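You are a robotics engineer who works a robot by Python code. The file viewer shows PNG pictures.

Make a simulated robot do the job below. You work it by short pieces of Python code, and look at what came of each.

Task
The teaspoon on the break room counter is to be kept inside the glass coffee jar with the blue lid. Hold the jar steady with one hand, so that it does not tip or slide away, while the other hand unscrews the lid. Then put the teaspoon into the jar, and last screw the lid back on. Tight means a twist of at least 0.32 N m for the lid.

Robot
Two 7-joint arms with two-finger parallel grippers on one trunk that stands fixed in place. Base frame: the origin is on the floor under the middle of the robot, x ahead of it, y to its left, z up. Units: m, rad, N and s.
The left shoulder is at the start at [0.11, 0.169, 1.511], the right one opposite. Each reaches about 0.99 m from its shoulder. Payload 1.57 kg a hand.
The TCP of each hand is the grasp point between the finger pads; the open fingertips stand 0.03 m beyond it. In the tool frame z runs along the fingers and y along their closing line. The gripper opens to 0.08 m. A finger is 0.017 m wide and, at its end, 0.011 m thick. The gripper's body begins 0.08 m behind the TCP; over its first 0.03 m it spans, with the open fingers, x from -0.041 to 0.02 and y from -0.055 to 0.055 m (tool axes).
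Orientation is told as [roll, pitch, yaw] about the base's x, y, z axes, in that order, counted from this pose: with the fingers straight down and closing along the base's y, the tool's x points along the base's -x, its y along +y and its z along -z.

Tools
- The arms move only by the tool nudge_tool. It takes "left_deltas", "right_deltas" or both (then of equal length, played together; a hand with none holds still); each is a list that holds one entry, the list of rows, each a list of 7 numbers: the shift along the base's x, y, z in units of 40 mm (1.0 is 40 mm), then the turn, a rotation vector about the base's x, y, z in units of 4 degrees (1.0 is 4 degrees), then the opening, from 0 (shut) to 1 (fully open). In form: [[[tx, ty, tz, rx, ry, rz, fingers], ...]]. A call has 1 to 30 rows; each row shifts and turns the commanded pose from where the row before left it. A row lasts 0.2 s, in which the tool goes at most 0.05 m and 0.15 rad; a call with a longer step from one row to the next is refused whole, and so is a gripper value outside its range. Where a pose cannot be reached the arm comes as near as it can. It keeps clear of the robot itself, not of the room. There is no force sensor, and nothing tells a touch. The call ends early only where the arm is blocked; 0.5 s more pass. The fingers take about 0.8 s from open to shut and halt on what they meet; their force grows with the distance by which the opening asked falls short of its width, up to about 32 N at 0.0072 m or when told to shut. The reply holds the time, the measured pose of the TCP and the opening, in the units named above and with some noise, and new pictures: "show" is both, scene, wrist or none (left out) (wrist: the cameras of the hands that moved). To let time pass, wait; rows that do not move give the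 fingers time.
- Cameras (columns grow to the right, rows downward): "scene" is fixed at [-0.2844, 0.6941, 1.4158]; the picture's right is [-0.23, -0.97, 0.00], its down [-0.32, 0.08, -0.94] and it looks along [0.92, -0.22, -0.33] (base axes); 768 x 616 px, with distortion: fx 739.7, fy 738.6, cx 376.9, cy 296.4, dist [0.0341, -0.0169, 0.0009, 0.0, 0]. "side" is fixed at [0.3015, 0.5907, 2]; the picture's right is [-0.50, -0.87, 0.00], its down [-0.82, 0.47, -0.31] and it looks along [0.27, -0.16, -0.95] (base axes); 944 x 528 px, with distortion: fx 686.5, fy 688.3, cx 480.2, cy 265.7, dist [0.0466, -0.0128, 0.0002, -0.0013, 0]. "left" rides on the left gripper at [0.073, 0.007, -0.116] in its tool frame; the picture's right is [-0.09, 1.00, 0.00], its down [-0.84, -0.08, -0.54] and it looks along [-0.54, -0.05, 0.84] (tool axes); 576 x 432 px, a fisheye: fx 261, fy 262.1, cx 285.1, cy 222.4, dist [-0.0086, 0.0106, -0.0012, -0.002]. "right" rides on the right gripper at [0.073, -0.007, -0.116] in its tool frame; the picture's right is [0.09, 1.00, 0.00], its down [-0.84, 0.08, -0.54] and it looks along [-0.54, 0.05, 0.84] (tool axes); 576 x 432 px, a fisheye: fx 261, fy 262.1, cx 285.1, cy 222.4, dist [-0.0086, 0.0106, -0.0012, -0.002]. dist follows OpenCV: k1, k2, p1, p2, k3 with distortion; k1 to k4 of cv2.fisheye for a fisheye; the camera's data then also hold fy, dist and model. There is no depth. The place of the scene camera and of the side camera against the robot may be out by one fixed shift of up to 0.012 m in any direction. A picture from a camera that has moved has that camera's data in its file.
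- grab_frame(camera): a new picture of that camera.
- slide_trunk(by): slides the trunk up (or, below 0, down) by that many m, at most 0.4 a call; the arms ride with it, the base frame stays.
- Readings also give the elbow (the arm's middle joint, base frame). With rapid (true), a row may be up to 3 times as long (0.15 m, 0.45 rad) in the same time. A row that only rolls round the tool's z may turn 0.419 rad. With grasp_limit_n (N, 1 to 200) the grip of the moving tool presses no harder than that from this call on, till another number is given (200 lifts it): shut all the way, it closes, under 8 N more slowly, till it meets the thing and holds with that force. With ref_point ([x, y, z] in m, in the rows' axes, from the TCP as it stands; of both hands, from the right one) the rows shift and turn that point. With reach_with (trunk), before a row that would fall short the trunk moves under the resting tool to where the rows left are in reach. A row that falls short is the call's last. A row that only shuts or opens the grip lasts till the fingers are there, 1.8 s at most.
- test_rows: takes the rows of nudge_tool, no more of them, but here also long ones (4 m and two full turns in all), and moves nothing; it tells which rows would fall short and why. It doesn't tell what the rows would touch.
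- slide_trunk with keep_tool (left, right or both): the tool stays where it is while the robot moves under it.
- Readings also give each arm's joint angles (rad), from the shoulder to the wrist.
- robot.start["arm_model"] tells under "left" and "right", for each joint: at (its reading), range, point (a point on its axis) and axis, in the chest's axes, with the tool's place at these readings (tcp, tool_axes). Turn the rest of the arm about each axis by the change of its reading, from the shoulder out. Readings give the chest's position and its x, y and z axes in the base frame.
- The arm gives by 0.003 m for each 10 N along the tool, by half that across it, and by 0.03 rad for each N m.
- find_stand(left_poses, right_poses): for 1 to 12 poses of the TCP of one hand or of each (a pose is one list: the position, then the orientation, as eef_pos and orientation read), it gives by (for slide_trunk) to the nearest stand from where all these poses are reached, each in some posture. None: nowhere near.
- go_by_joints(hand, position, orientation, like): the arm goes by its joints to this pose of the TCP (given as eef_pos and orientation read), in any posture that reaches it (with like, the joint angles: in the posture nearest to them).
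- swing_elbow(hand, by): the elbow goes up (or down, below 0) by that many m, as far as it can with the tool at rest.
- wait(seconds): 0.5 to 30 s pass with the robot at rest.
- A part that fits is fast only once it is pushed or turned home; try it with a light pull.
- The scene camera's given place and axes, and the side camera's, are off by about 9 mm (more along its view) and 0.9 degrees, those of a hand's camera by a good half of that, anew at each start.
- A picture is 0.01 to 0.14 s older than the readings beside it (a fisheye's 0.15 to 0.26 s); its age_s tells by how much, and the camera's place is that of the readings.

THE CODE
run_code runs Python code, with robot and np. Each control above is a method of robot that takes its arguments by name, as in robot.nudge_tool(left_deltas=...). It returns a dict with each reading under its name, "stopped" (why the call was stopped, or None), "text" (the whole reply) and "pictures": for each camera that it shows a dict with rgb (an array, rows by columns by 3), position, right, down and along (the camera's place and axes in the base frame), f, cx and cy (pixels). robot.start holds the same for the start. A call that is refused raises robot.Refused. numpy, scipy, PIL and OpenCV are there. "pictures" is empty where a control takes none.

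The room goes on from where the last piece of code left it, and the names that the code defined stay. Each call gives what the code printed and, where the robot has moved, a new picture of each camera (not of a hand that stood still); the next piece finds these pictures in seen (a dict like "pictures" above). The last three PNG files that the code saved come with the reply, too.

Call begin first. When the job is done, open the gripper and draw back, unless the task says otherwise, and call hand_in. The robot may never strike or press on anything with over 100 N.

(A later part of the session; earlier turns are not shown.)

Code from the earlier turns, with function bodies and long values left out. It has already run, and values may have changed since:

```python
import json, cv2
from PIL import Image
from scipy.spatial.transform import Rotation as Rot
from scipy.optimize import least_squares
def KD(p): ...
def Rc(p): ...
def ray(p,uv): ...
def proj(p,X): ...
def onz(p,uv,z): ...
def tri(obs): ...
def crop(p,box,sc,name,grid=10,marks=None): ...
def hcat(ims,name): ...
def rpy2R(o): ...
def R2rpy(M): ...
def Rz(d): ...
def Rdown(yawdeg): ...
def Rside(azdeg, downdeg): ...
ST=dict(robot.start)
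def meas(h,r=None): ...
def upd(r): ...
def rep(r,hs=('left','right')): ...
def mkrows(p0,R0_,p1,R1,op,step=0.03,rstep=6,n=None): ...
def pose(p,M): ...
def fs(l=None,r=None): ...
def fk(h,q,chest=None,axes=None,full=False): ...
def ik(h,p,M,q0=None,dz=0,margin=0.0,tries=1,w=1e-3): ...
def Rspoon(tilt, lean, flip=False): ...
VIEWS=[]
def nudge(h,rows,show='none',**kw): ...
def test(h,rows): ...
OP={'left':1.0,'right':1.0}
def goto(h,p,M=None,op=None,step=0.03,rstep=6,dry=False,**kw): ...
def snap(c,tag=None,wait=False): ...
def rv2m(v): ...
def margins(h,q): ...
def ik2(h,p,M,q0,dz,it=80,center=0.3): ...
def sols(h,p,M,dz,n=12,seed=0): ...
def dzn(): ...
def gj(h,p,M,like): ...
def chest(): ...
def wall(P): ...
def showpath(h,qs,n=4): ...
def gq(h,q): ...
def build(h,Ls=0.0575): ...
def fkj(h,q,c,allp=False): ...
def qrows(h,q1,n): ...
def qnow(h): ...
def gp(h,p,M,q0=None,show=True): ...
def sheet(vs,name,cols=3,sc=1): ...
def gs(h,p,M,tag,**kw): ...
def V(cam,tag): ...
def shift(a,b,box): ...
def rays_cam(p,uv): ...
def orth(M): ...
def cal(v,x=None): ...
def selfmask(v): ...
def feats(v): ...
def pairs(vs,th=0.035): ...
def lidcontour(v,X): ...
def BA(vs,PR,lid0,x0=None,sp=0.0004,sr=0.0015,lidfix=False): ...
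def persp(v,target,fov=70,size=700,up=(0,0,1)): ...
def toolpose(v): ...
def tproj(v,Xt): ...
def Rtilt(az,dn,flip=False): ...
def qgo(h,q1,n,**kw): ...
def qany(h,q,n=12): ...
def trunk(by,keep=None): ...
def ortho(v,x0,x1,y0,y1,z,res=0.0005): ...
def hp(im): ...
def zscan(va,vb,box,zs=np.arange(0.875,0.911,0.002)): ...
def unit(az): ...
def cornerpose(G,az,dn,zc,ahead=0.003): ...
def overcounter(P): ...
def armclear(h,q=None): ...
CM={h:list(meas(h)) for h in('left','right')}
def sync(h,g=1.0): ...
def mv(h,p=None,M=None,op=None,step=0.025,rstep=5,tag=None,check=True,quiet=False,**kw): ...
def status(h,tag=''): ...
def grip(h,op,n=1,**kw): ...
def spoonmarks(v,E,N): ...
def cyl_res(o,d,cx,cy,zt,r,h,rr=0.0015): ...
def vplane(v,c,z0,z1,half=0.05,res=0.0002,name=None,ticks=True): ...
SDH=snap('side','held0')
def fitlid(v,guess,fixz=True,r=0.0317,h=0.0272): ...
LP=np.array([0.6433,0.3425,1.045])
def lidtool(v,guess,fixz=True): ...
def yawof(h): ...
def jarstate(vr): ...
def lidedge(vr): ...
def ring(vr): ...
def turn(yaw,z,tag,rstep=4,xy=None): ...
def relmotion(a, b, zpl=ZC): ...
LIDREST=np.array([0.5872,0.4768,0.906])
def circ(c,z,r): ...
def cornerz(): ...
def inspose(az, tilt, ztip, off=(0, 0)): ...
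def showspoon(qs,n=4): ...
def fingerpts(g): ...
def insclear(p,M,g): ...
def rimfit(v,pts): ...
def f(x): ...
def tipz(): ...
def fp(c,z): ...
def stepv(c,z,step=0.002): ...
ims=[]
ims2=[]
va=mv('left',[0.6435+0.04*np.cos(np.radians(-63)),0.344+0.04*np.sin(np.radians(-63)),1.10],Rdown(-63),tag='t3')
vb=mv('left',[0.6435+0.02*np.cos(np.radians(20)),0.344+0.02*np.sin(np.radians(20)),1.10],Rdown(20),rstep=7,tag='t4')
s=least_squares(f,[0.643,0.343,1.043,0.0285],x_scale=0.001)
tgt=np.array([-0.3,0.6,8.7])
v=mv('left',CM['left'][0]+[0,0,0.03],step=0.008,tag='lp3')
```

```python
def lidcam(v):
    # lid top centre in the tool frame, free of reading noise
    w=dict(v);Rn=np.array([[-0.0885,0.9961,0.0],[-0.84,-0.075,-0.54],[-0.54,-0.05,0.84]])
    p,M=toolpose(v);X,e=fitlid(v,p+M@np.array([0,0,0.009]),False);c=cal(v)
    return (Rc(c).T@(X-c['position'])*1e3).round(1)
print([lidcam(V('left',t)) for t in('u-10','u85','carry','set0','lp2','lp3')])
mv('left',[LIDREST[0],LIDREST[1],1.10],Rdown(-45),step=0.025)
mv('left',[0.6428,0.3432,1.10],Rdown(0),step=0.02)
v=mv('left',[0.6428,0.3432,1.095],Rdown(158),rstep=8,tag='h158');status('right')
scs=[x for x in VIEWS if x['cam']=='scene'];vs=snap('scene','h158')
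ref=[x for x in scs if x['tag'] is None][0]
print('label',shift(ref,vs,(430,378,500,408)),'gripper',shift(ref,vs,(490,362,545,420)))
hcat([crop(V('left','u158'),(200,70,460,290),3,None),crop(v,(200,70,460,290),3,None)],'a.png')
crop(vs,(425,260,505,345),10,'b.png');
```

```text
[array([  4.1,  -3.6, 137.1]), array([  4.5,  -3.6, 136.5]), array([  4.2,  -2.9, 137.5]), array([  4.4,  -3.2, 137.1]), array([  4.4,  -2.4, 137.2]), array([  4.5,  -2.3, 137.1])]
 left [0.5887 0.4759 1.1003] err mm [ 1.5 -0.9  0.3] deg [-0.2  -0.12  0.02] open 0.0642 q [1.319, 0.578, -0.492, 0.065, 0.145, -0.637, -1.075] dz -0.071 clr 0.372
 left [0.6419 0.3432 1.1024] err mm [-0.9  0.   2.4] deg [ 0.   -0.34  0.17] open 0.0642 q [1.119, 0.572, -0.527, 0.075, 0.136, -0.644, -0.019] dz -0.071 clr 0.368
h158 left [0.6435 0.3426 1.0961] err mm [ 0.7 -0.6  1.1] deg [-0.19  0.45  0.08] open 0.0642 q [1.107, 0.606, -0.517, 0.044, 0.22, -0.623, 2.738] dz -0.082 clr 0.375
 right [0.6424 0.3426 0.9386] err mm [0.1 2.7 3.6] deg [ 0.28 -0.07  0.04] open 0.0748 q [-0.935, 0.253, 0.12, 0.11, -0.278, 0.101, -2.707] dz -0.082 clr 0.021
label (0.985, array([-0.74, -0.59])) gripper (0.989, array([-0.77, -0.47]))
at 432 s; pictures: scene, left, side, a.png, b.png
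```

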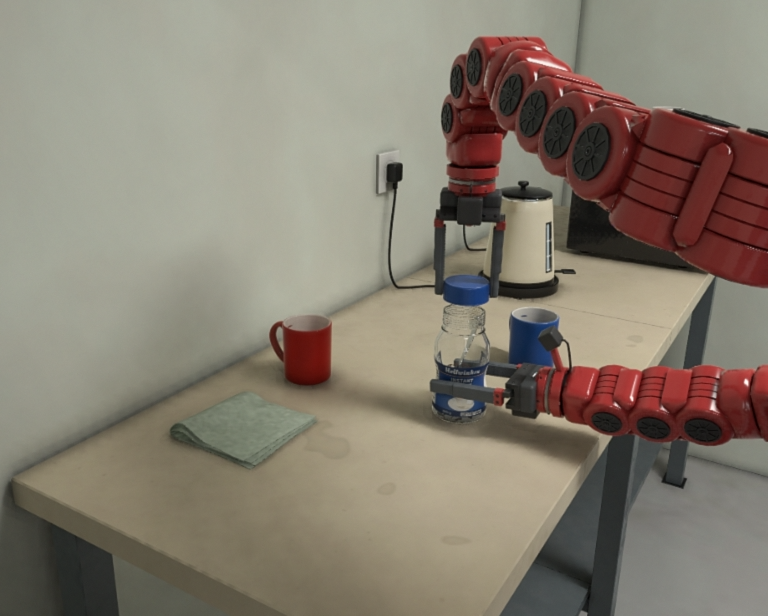

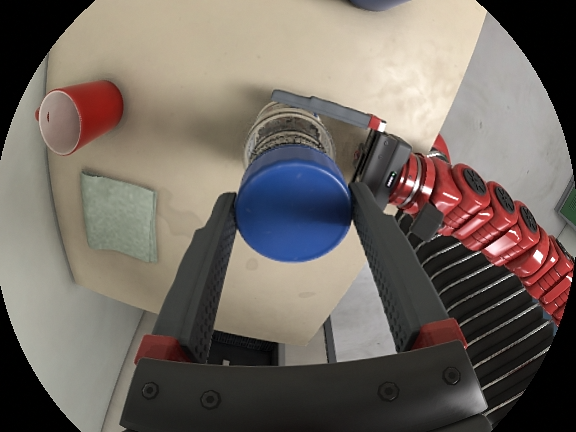

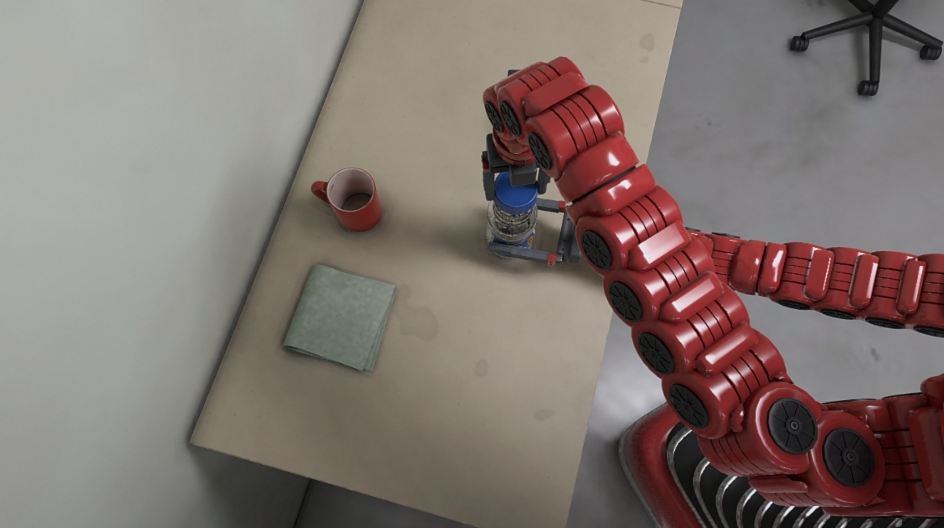

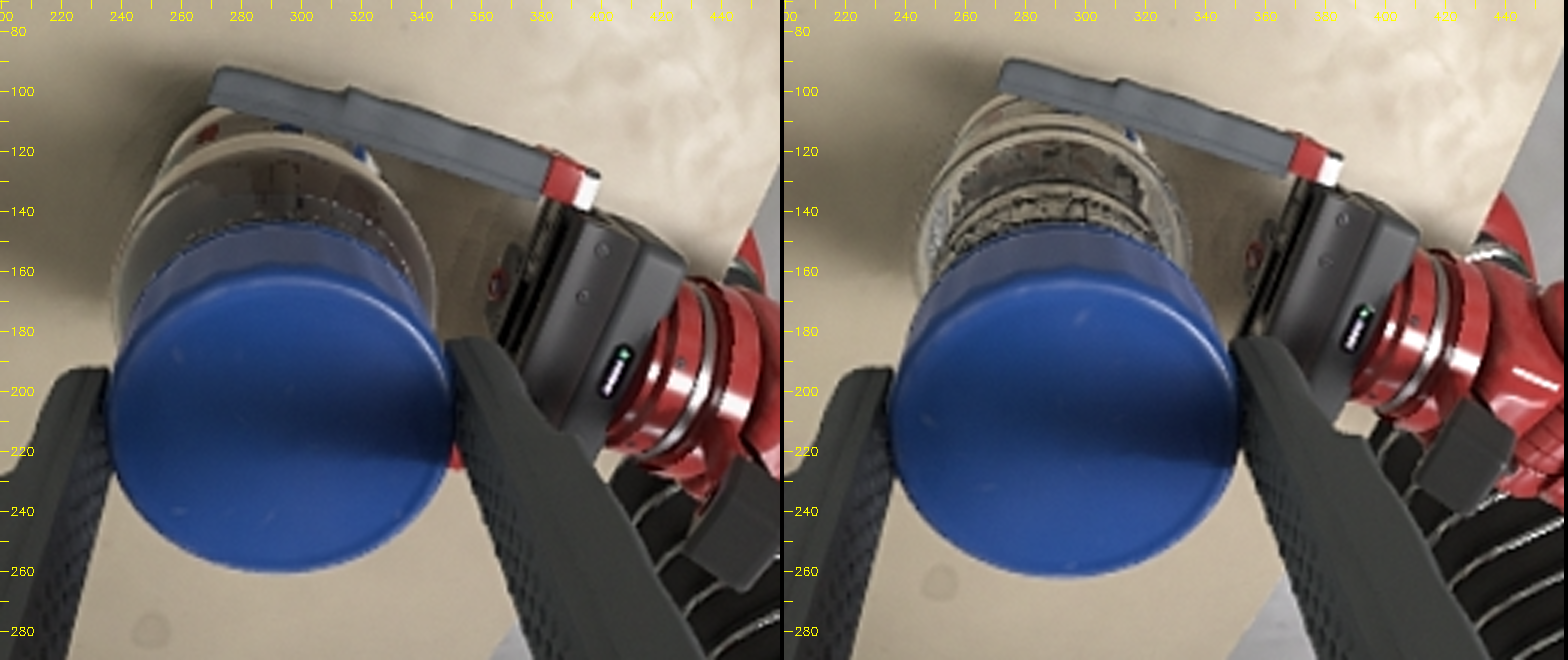

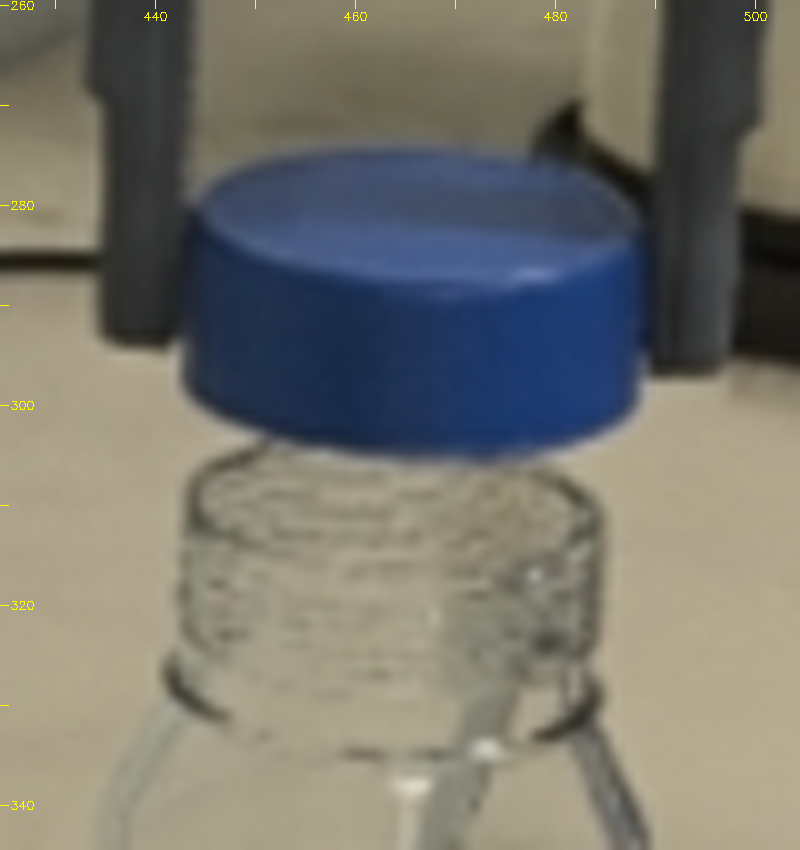

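```python
LP[:2]=[0.6430,0.3445]
v=mv('left',[LP[0],LP[1],1.084],Rdown(158),step=0.004,tag='h2');vs=snap('scene','h2');vd=snap('side','h2')
print('gripper shift side',shift(SDH,vd,(520,246,556,268)))
def lidfixed(v,guess,r=0.0317,h=0.0272):
    lc=lidcontour(v,[guess[0],guess[1],guess[2]-0.004]);d=rays_cam(v,lc)@Rc(v).T
    s=least_squares(lambda x:cyl_res(np.array(v['position']),d,x[0],x[1],guess[2],r,h),guess[:2],loss='cauchy',f_scale=0.0004,x_scale=0.001)
    return s.x.round(4),round(float(np.median(np.abs(s.fun)))*1e3,2)
print('side',lidfixed(SDH,np.array([0.641,0.341,1.0468])),lidfixed(vd,np.array([0.641,0.341,1.084-0.009])))
hcat([crop(vs,(425,270,505,345),8,None),crop(vd,(475,160,565,270),6,None),crop(SDH,(475,160,565,270),6,None)],'b.png');
```

```text
h2 left [0.6433 0.3453 1.0836] err mm [ 0.3  0.8 -0.4] deg [-0.19  0.45  0.08] open 0.0642 q [1.11, 0.602, -0.52, 0.035, 0.211, -0.611, 2.73] dz -0.081 clr 0.364
gripper shift side (0.911, array([-0.41,  0.11]))
side (array([0.6409, 0.3356]), 0.4) (array([0.6407, 0.3381]), 0.86)
at 437 s; pictures: scene, left, side, b.png
```

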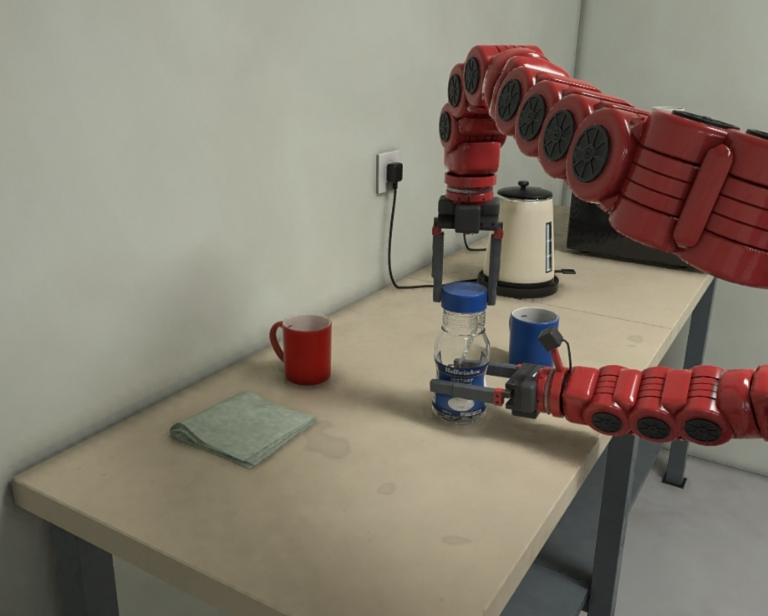

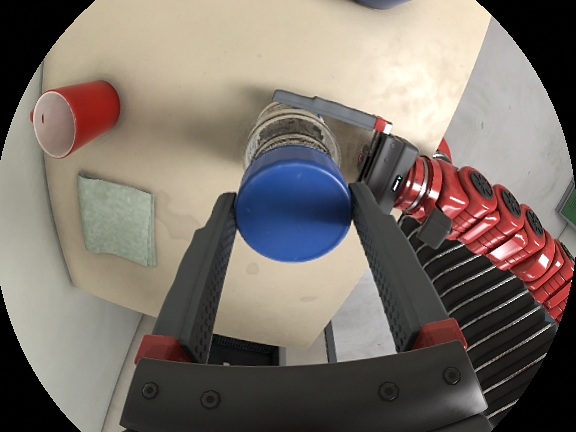

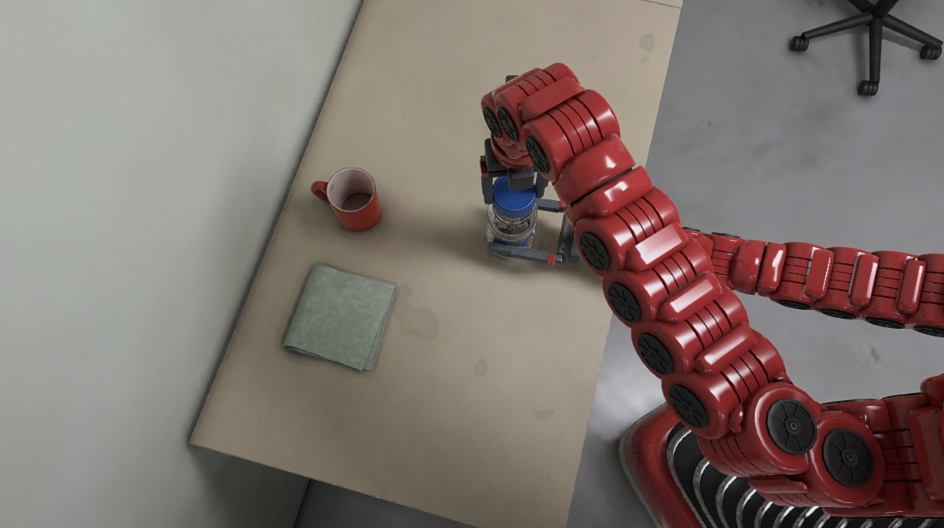

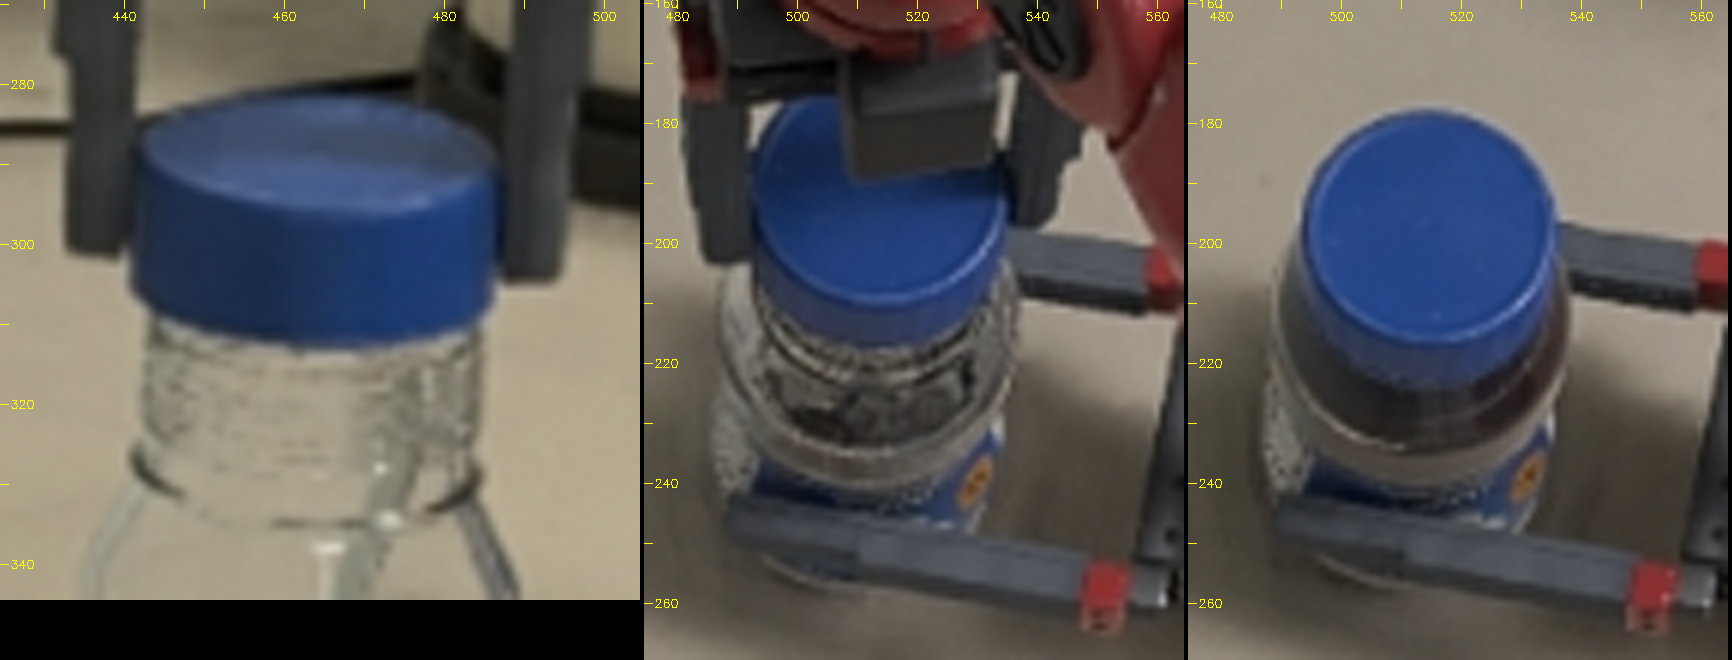

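```python
LP[:2]=[0.6430,0.3439]
ims=[];ims2=[]
for z in (1.077,1.071,1.065):
    v=mv('left',[LP[0],LP[1],z],Rdown(158),step=0.003,tag='dn');vs=snap('scene','dn');vr=snap('right','dn');status('right')
    ims.append(crop(vs,(425,270,505,345),6,None));ims2.append(crop(vr,(200,0,410,80),2.5,None))
    if ST['left_eef_pos'][2]-z>0.004: print('held up');break
hcat(ims,'a.png');hcat(ims2+[crop(V('right','pull2'),(200,0,410,80),2.5,None)],'b.png')
```

```text
dn left [0.6448 0.345  1.0777] err mm [1.8 1.1 0.7] deg [-0.19  0.45  0.08] open 0.0642 q [1.11, 0.6, -0.522, 0.03, 0.208, -0.602, 2.73] dz -0.081 clr 0.357
 right [0.6427 0.3425 0.9386] err mm [0.4 2.6 3.6] deg [ 0.18 -0.02 -0.01] open 0.0748 q [-0.935, 0.253, 0.12, 0.108, -0.278, 0.103, -2.707] dz -0.081 clr 0.019
dn left [0.6446 0.3432 1.0709] err mm [ 1.6 -0.7 -0.1] deg [-0.19  0.45  0.08] open 0.0642 q [1.117, 0.6, -0.529, 0.026, 0.204, -0.595, 2.731] dz -0.081 clr 0.352
 right [0.6427 0.3425 0.9386] err mm [0.4 2.6 3.6] deg [ 0.31 -0.13  0.1 ] open 0.0748 q [-0.935, 0.253, 0.12, 0.108, -0.278, 0.103, -2.709] dz -0.081 clr 0.019
dn left [0.6436 0.3442 1.064 ] err mm [ 0.6  0.3 -1. ] deg [-0.19  0.45  0.08] open 0.0642 q [1.115, 0.599, -0.527, 0.031, 0.201, -0.604, 2.733] dz -0.093 clr 0.345
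 right [0.6425 0.3428 0.9387] err mm [0.2 2.9 3.7] deg [ 0.23 -0.04  0.1 ] open 0.0748 q [-0.984, 0.244, 0.15, 0.127, -0.314, 0.082, -2.618] dz -0.093 clr 0.017
at 448 s; pictures: scene, left, side, a.png
```

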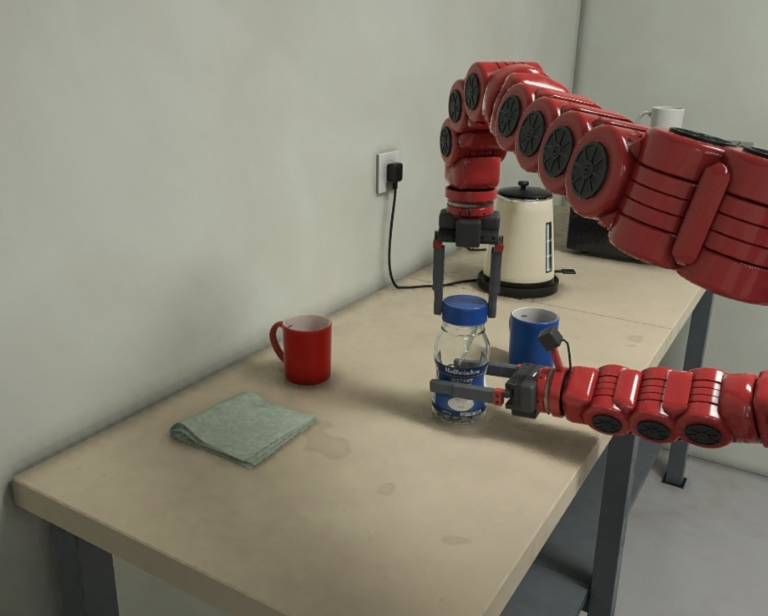

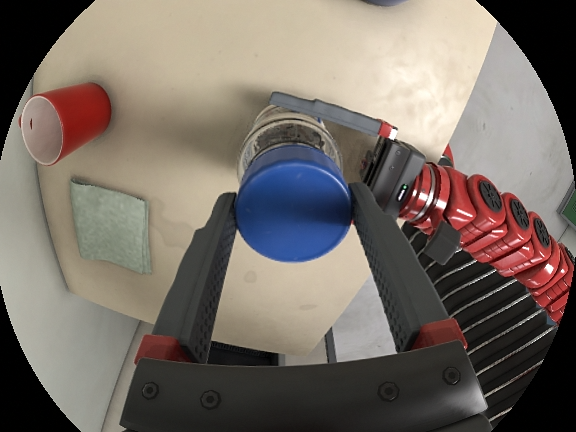

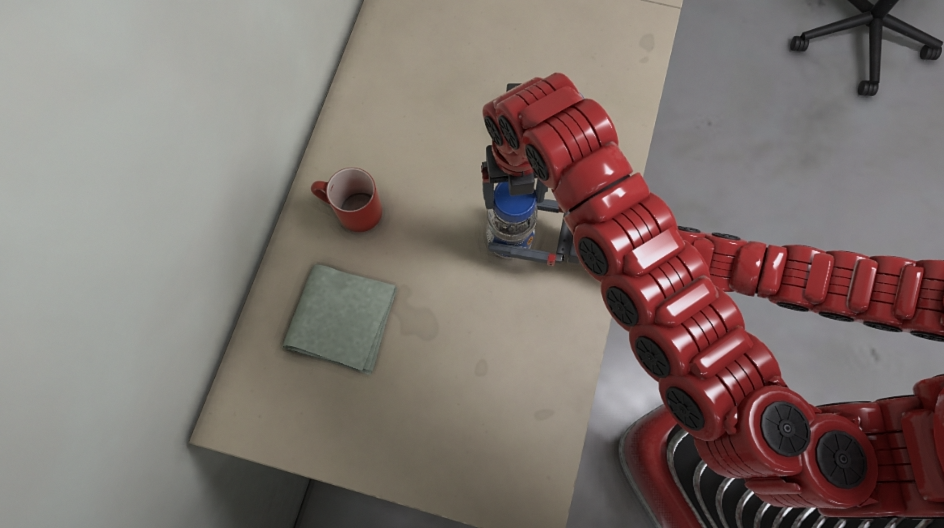

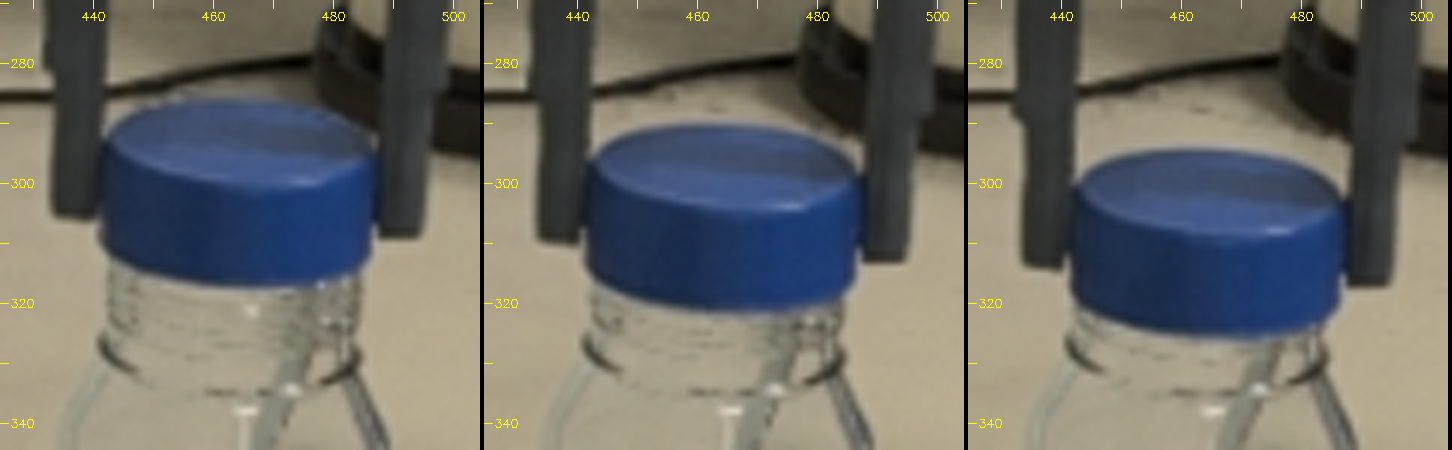

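```python
REF=V('right','held0')
def labelshift(vr): return shift(REF,vr,(228,232,335,312))[1]
def ringy(vr):
    g=vr['rgb'].astype(np.float32).mean(2);out=[]
    for x0,x1,y0,y1 in((224,232,44,60),(368,375,60,76)):
        c=g[y0:y1,x0:x1].mean(1);w=np.clip(np.percentile(c,80)-c-8,0,None)**2;out.append(y0+(w*np.arange(len(c))).sum()/w.sum())
    return np.array(out)
def lidy(vr):
    rgb=vr['rgb'].astype(np.float32);b=(rgb[...,2]-rgb[...,0])/(rgb.sum(2)+30);out=[]
    for x0,x1 in((222,226),(377,381)):
        col=b[:75,x0:x1].mean(1);idx=np.where(col>0.08)[0]
        if len(idx)==0: out.append(np.nan);continue
        k=idx.max();out.append(k+(col[k]-0.08)/(col[k]-col[k+1]))
    return np.array(out)
def gap(vr): return (ringy(vr)-lidy(vr)).round(1)
print({t:gap(V('right',t)).tolist() for t in('held0','u0','u1','u-90','u-10','u85','u158','rel2','w0','w-60','pull2')})
print(gap(vr))
ims=[crop(vr,(200,0,410,80),3,None)]
for z in (1.061,1.0585):
    v=mv('left',[LP[0],LP[1],z],Rdown(158),step=0.003,tag='dn');vr=snap('right','dn');print(gap(vr),labelshift(vr));ims.append(crop(vr,(200,0,410,80),3,None))
Image.fromarray(np.vstack(ims+[crop(V('right','u158'),(200,0,410,80),3,None)])).save('a.png')
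```

```text
{'held0': [16.0, 14.2], 'u0': [15.9, 14.3], 'u1': [16.3, 14.7], 'u-90': [18.9, 16.1], 'u-10': [19.8, 19.6], 'u85': [23.9, 21.0], 'u158': [23.7, 22.3], 'rel2': [23.7, 22.2], 'w0': [24.1, 22.2], 'w-60': [25.6, 24.1], 'pull2': [38.5, 37.7]}
[41.2 40.9]
dn left [0.6437 0.3452 1.0605] err mm [ 0.7  1.3 -0.5] deg [-0.18  0.32  0.08] open 0.0642 q [1.119, 0.597, -0.531, 0.028, 0.197, -0.597, 2.733] dz -0.093 clr 0.339
[28.7 27.7] [-2.04  2.16]
dn left [0.6437 0.3436 1.0583] err mm [ 0.7 -0.3 -0.2] deg [0.17 0.12 0.14] open 0.0642 q [1.124, 0.597, -0.534, 0.026, 0.195, -0.595, 2.737] dz -0.093 clr 0.337
[23.5 22. ] [-2.02  2.1 ]
at 453 s; pictures: scene, left, side, a.png
```

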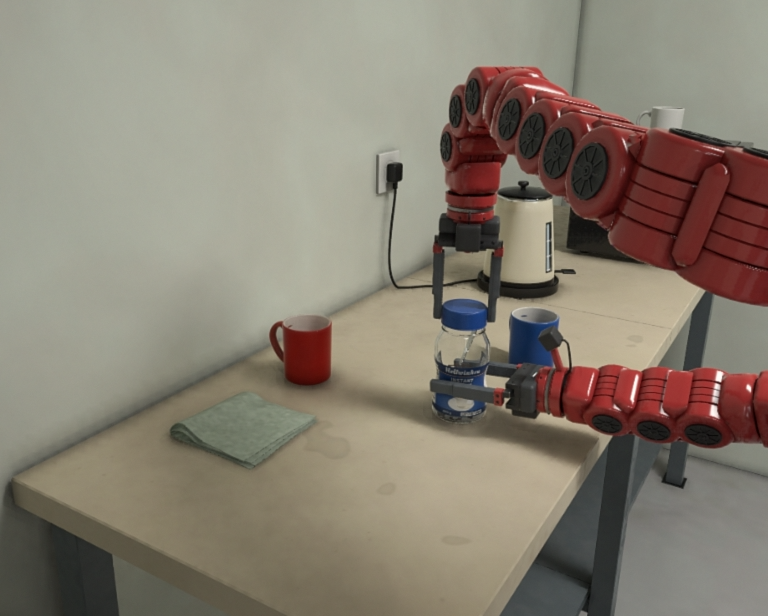

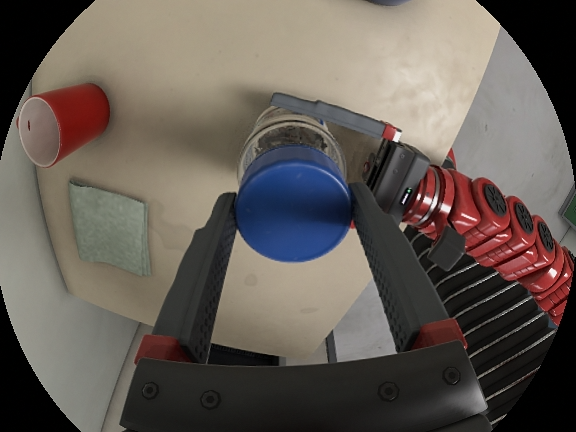

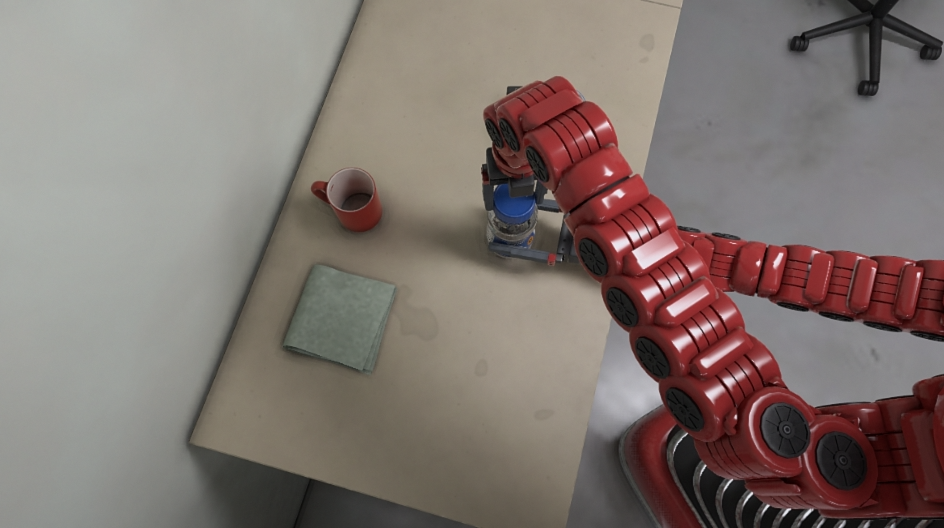

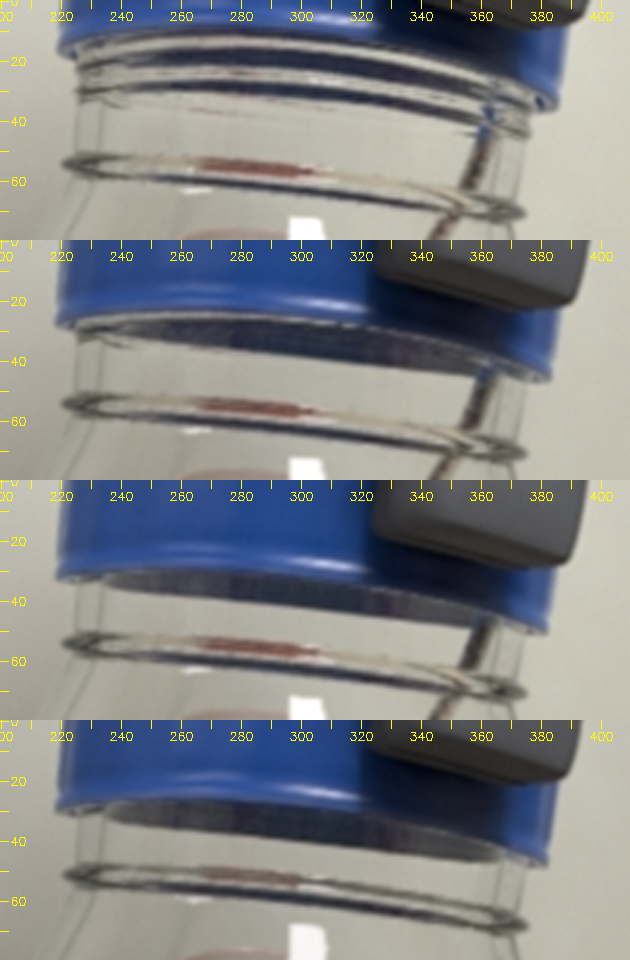

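```python
ZS=1.0575
RB=snap('right','rb')
def bgshift(vr): return shift(RB,vr,(455,25,535,100))[1]
def tw(yaw,rstep=5,z=None):
    z=ZS-0.003*min(158-yaw,330)/360 if z is None else z
    vl=mv('left',[LP[0],LP[1],z],Rdown(yaw),rstep=rstep,tag='s%d'%yaw);vr=snap('right','s%d'%yaw)
    pr,Mr=meas('right')
    print('    turned',158-yaw,'gap',gap(vr),'label',labelshift(vr),'bg',bgshift(vr),'right',pr,np.degrees(Rot.from_matrix(Mr@CM['right'][1].T).as_rotvec()).round(2),ST['right_opening']);return vl,vr
vl0=snap('left','s158')
for yaw in (120,70,20,-30):
    vl,vr=tw(yaw)
hcat([crop(vl0,(210,130,380,290),3,None),crop(vl,(210,130,380,290),3,None)],'a.png')
```

```text
s120 left [0.6426 0.3437 1.0583] err mm [-0.4 -0.2  1.1] deg [ 0.21 -0.01  0.26] open 0.0642 q [1.133, 0.59, -0.539, 0.035, 0.175, -0.6, 2.077] dz -0.093 clr 0.338
    turned 38 gap [22.4 20.8] label [-2.02  2.13] bg [-0.31 -0.19] right [0.6424 0.3423 0.9387] [ 0.17 -0.1  -0.13] 0.0748
s70 left [0.6429 0.3436 1.0582] err mm [-0.1 -0.3  1.4] deg [ 0.14 -0.11  0.02] open 0.0642 q [1.129, 0.585, -0.538, 0.04, 0.162, -0.604, 1.203] dz -0.092 clr 0.339
    turned 88 gap [21.6 19.4] label [-2.03  2.07] bg [-0.34 -0.3 ] right [0.6423 0.3425 0.939 ] [ 0.25 -0.11 -0.13] 0.0748
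s20 left [0.6428 0.3439 1.0577] err mm [-0.2  0.   1.3] deg [ 0.03 -0.23  0.28] open 0.0642 q [1.133, 0.583, -0.539, 0.042, 0.159, -0.604, 0.33] dz -0.092 clr 0.339
    turned 138 gap [19.3 23.6] label [-2.07  2.09] bg [-0.41 -0.41] right [0.6424 0.3424 0.9391] [0.14 0.03 0.04] 0.0748
s-30 left [0.6423 0.3435 1.0558] err mm [-0.7 -0.4 -0.1] deg [ 0.04 -0.16  0.15] open 0.0642 q [1.14, 0.581, -0.543, 0.042, 0.157, -0.604, -0.541] dz -0.093 clr 0.335
    turned 188 gap [17.9 16.6] label [-2.09  2.16] bg [-0.59 -0.53] right [0.6424 0.3423 0.9391] [ 0.35 -0.17 -0.07] 0.0748
at 468 s; pictures: scene, left, side, a.png
```

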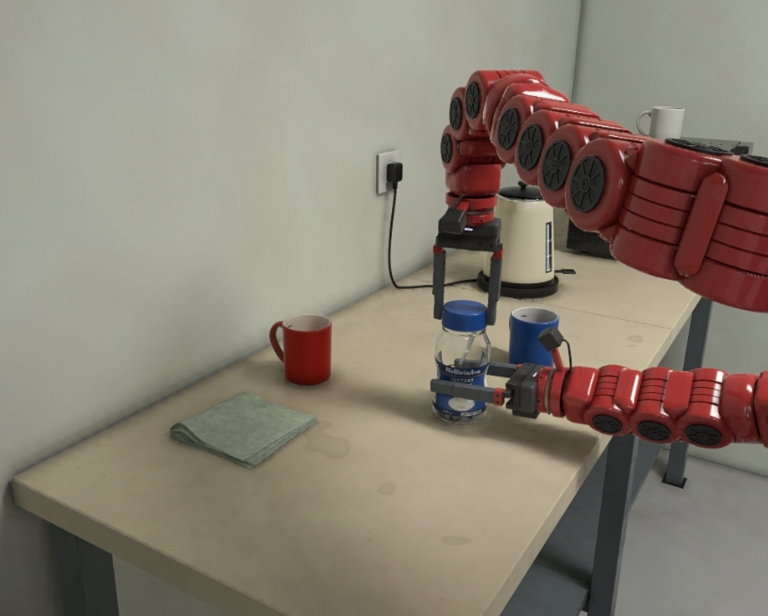

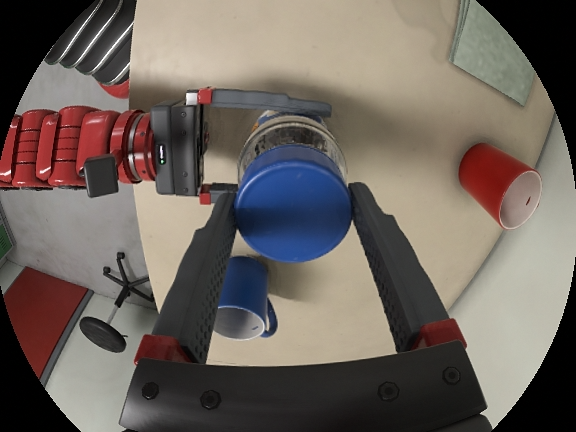

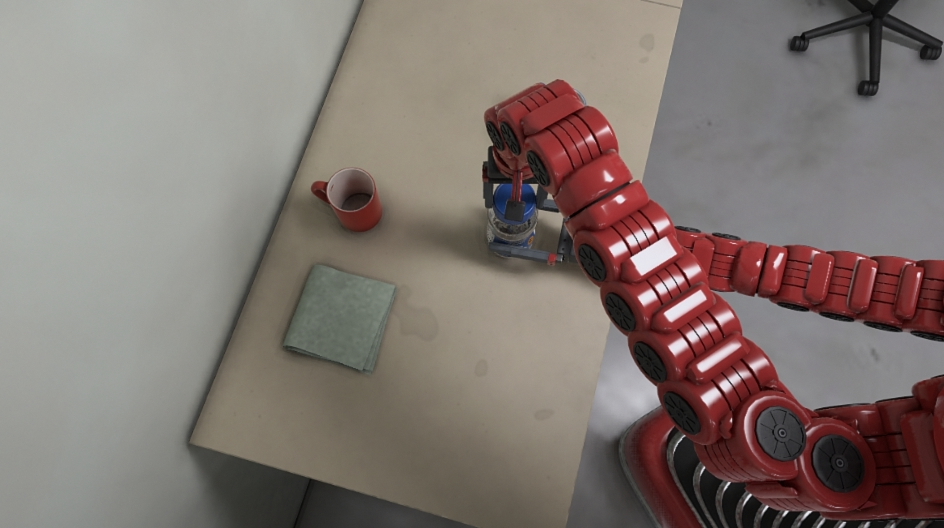

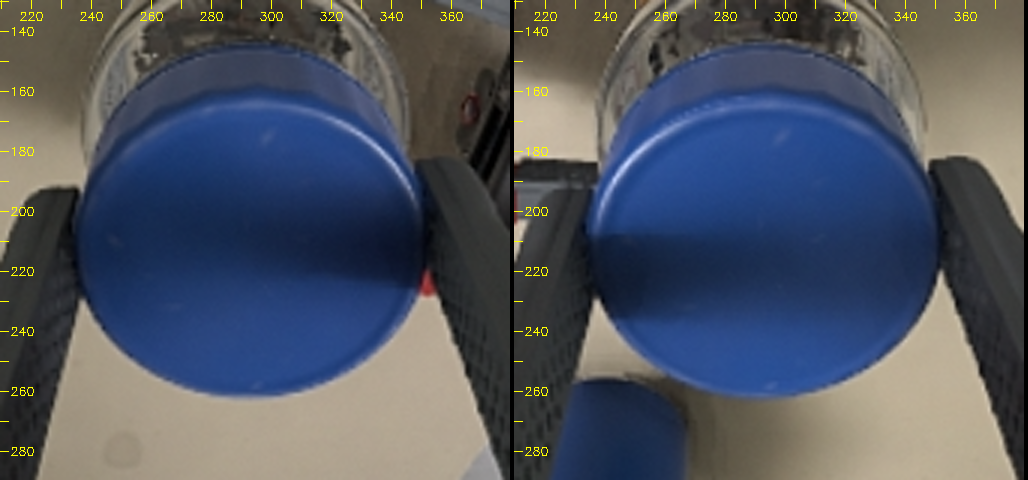

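```python
print(CM['left'], OP)
status('left'); status('right')
vl,vr=tw(-60)
```

```text
[array([0.643     , 0.3439    , 1.05593333]), array([[-0.8660254,  0.5      ,  0.       ],
       [ 0.5      ,  0.8660254,  0.       ],
       [ 0.       ,  0.       , -1.       ]])] {'left': 0, 'right': 0}
 left [0.6423 0.3435 1.0558] err mm [-0.7 -0.4 -0.1] deg [ 0.04 -0.16  0.15] open 0.0642 q [1.14, 0.581, -0.543, 0.042, 0.157, -0.604, -0.541] dz -0.093 clr 0.335
 right [0.6424 0.3423 0.9391] err mm [0.1 2.4 4.1] deg [ 0.35 -0.17 -0.07] open 0.0748 q [-0.981, 0.243, 0.148, 0.129, -0.311, 0.082, -2.621] dz -0.093 clr 0.018
s-60 left [0.6428 0.3437 1.0555] err mm [-0.2 -0.2 -0.2] deg [-0.11  0.07  0.24] open 0.0642 q [1.127, 0.581, -0.536, 0.04, 0.157, -0.604, -1.068] dz -0.093 clr 0.334
    turned 218 gap [17.2 15.7] label [-2.09  2.15] bg [-0.59 -0.61] right [0.6425 0.3422 0.9391] [ 0.25 -0.02 -0.02] 0.0748
at 474 s; pictures: scene, left, side
```

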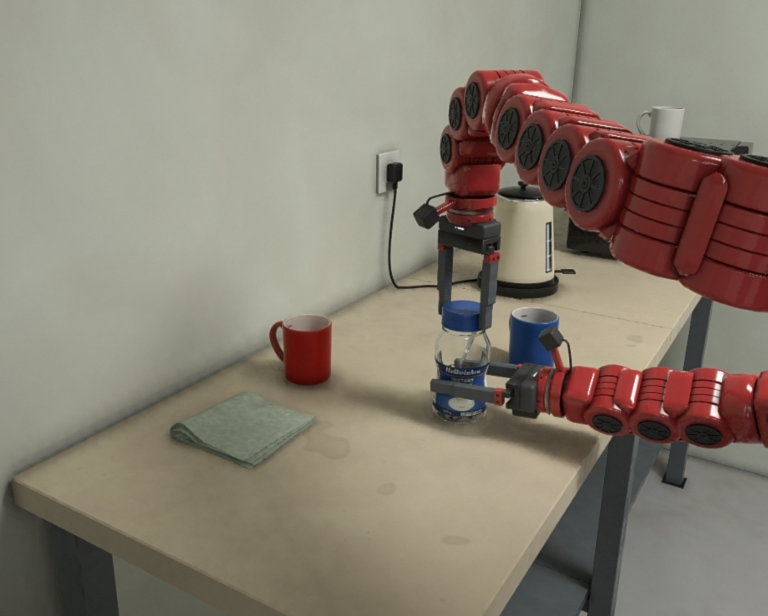

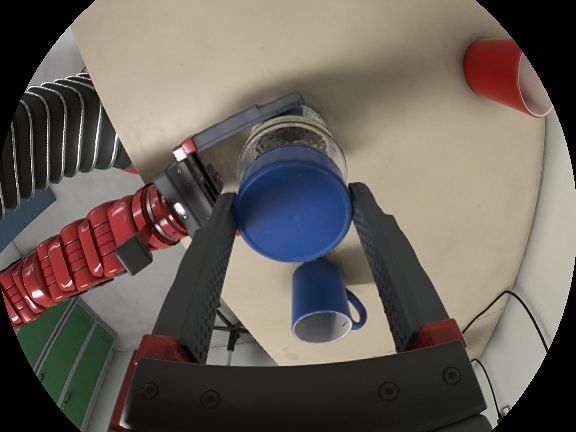

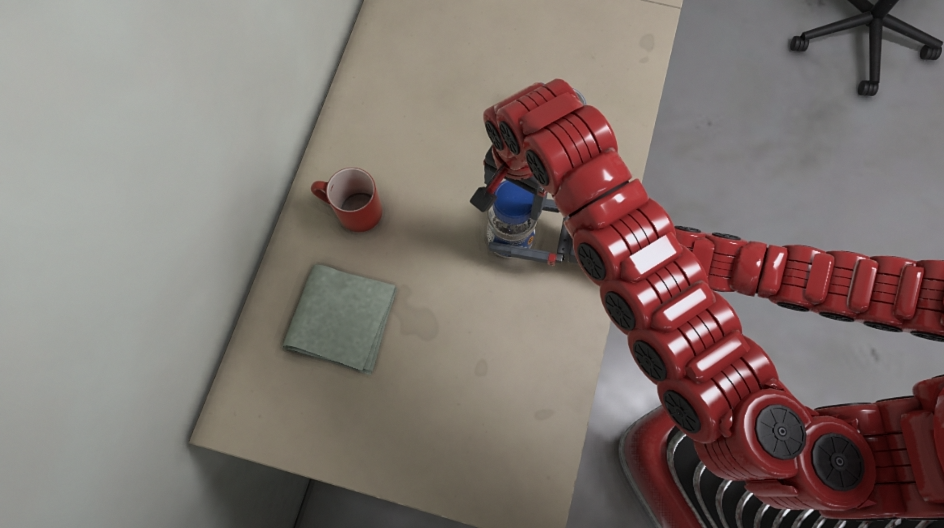

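```python
vl,vr=tw(-80)
vl,vr=tw(-92,rstep=3)
```

```text
s-80 left [0.6429 0.3433 1.0554] err mm [-0.1 -0.6 -0.1] deg [-0.06 -0.01  0.19] open 0.0642 q [1.134, 0.581, -0.539, 0.042, 0.157, -0.604, -1.415] dz -0.093 clr 0.336
    turned 238 gap [17.3 15.1] label [-2.1   2.16] bg [-0.6  -0.51] right [0.6424 0.3421 0.9391] [ 0.21 -0.07  0.1 ] 0.0748
s-92 left [0.6428 0.343  1.0553] err mm [-0.2 -0.9 -0.1] deg [-0.   -0.06  0.38] open 0.0642 q [1.136, 0.581, -0.543, 0.042, 0.157, -0.604, -1.618] dz -0.093 clr 0.335
    turned 250 gap [17.8 14.7] label [-2.15  2.22] bg [-1.43 -1.33] right [0.6436 0.3414 0.9385] [ 0.25 -0.1  -0.41] 0.0748
at 481 s; pictures: scene, left, side
```

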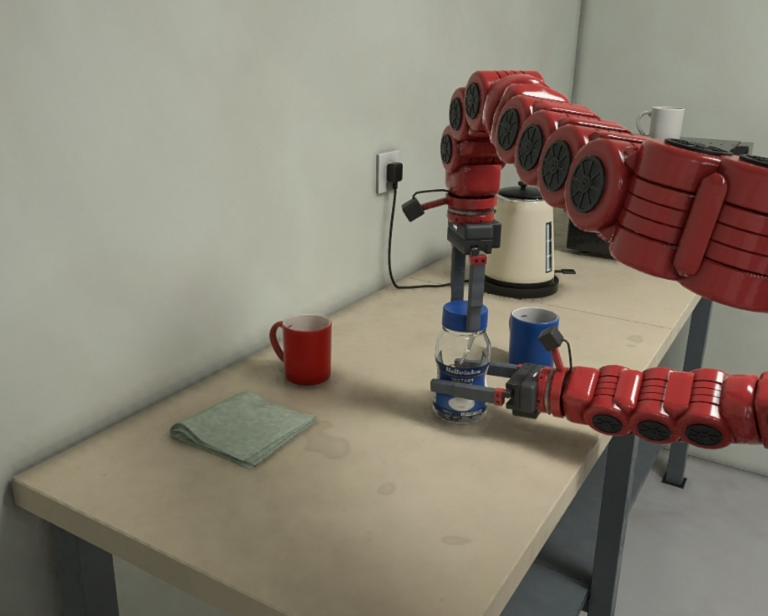

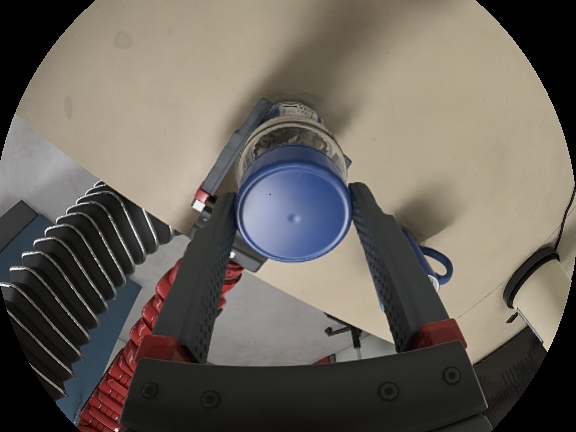

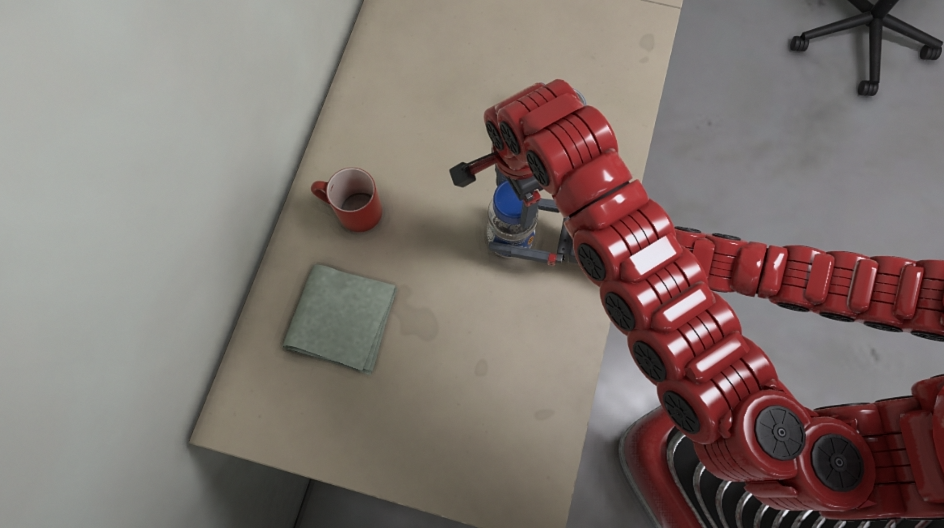

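```python
from PIL import Image
def lidcrop(v):
    g=cv2.cvtColor(v['rgb'],cv2.COLOR_RGB2GRAY).astype(np.float32)[150:275,228:362]
    h=g-cv2.GaussianBlur(g,(0,0),3)
    h=np.clip(128+h*18,0,255).astype(np.uint8)
    return cv2.resize(h,None,fx=3,fy=3,interpolation=cv2.INTER_CUBIC)
L=[lidcrop(vl0),lidcrop(vl)]
HV={-92:(vl,vr)}
for y in (-96,-100):
    vl,vr=tw(y,rstep=2); HV[y]=(vl,vr); L.append(lidcrop(vl))
Image.fromarray(np.hstack(L)).save('lids.png')
```

```text
s-96 left [0.6429 0.3429 1.0553] err mm [-0.1 -1.  -0.1] deg [0.   0.   0.43] open 0.0642 q [1.136, 0.581, -0.541, 0.042, 0.157, -0.604, -1.688] dz -0.093 clr 0.335
    turned 254 gap [18.  14.8] label [-2.16  2.23] bg [-1.87 -1.79] right [0.6436 0.3412 0.9385] [ 0.18 -0.02 -0.47] 0.0748
s-100 left [0.6431 0.343  1.0552] err mm [ 0.1 -0.9 -0.2] deg [-0.06  0.01  0.82] open 0.0642 q [1.133, 0.581, -0.539, 0.042, 0.159, -0.606, -1.754] dz -0.092 clr 0.336
    turned 258 gap [17.5 14.7] label [-2.18  2.21] bg [-2.23 -2.15] right [0.6436 0.3412 0.9385] [ 0.17 -0.02 -0.41] 0.0748
at 487 s; pictures: scene, left, side, lids.png
```

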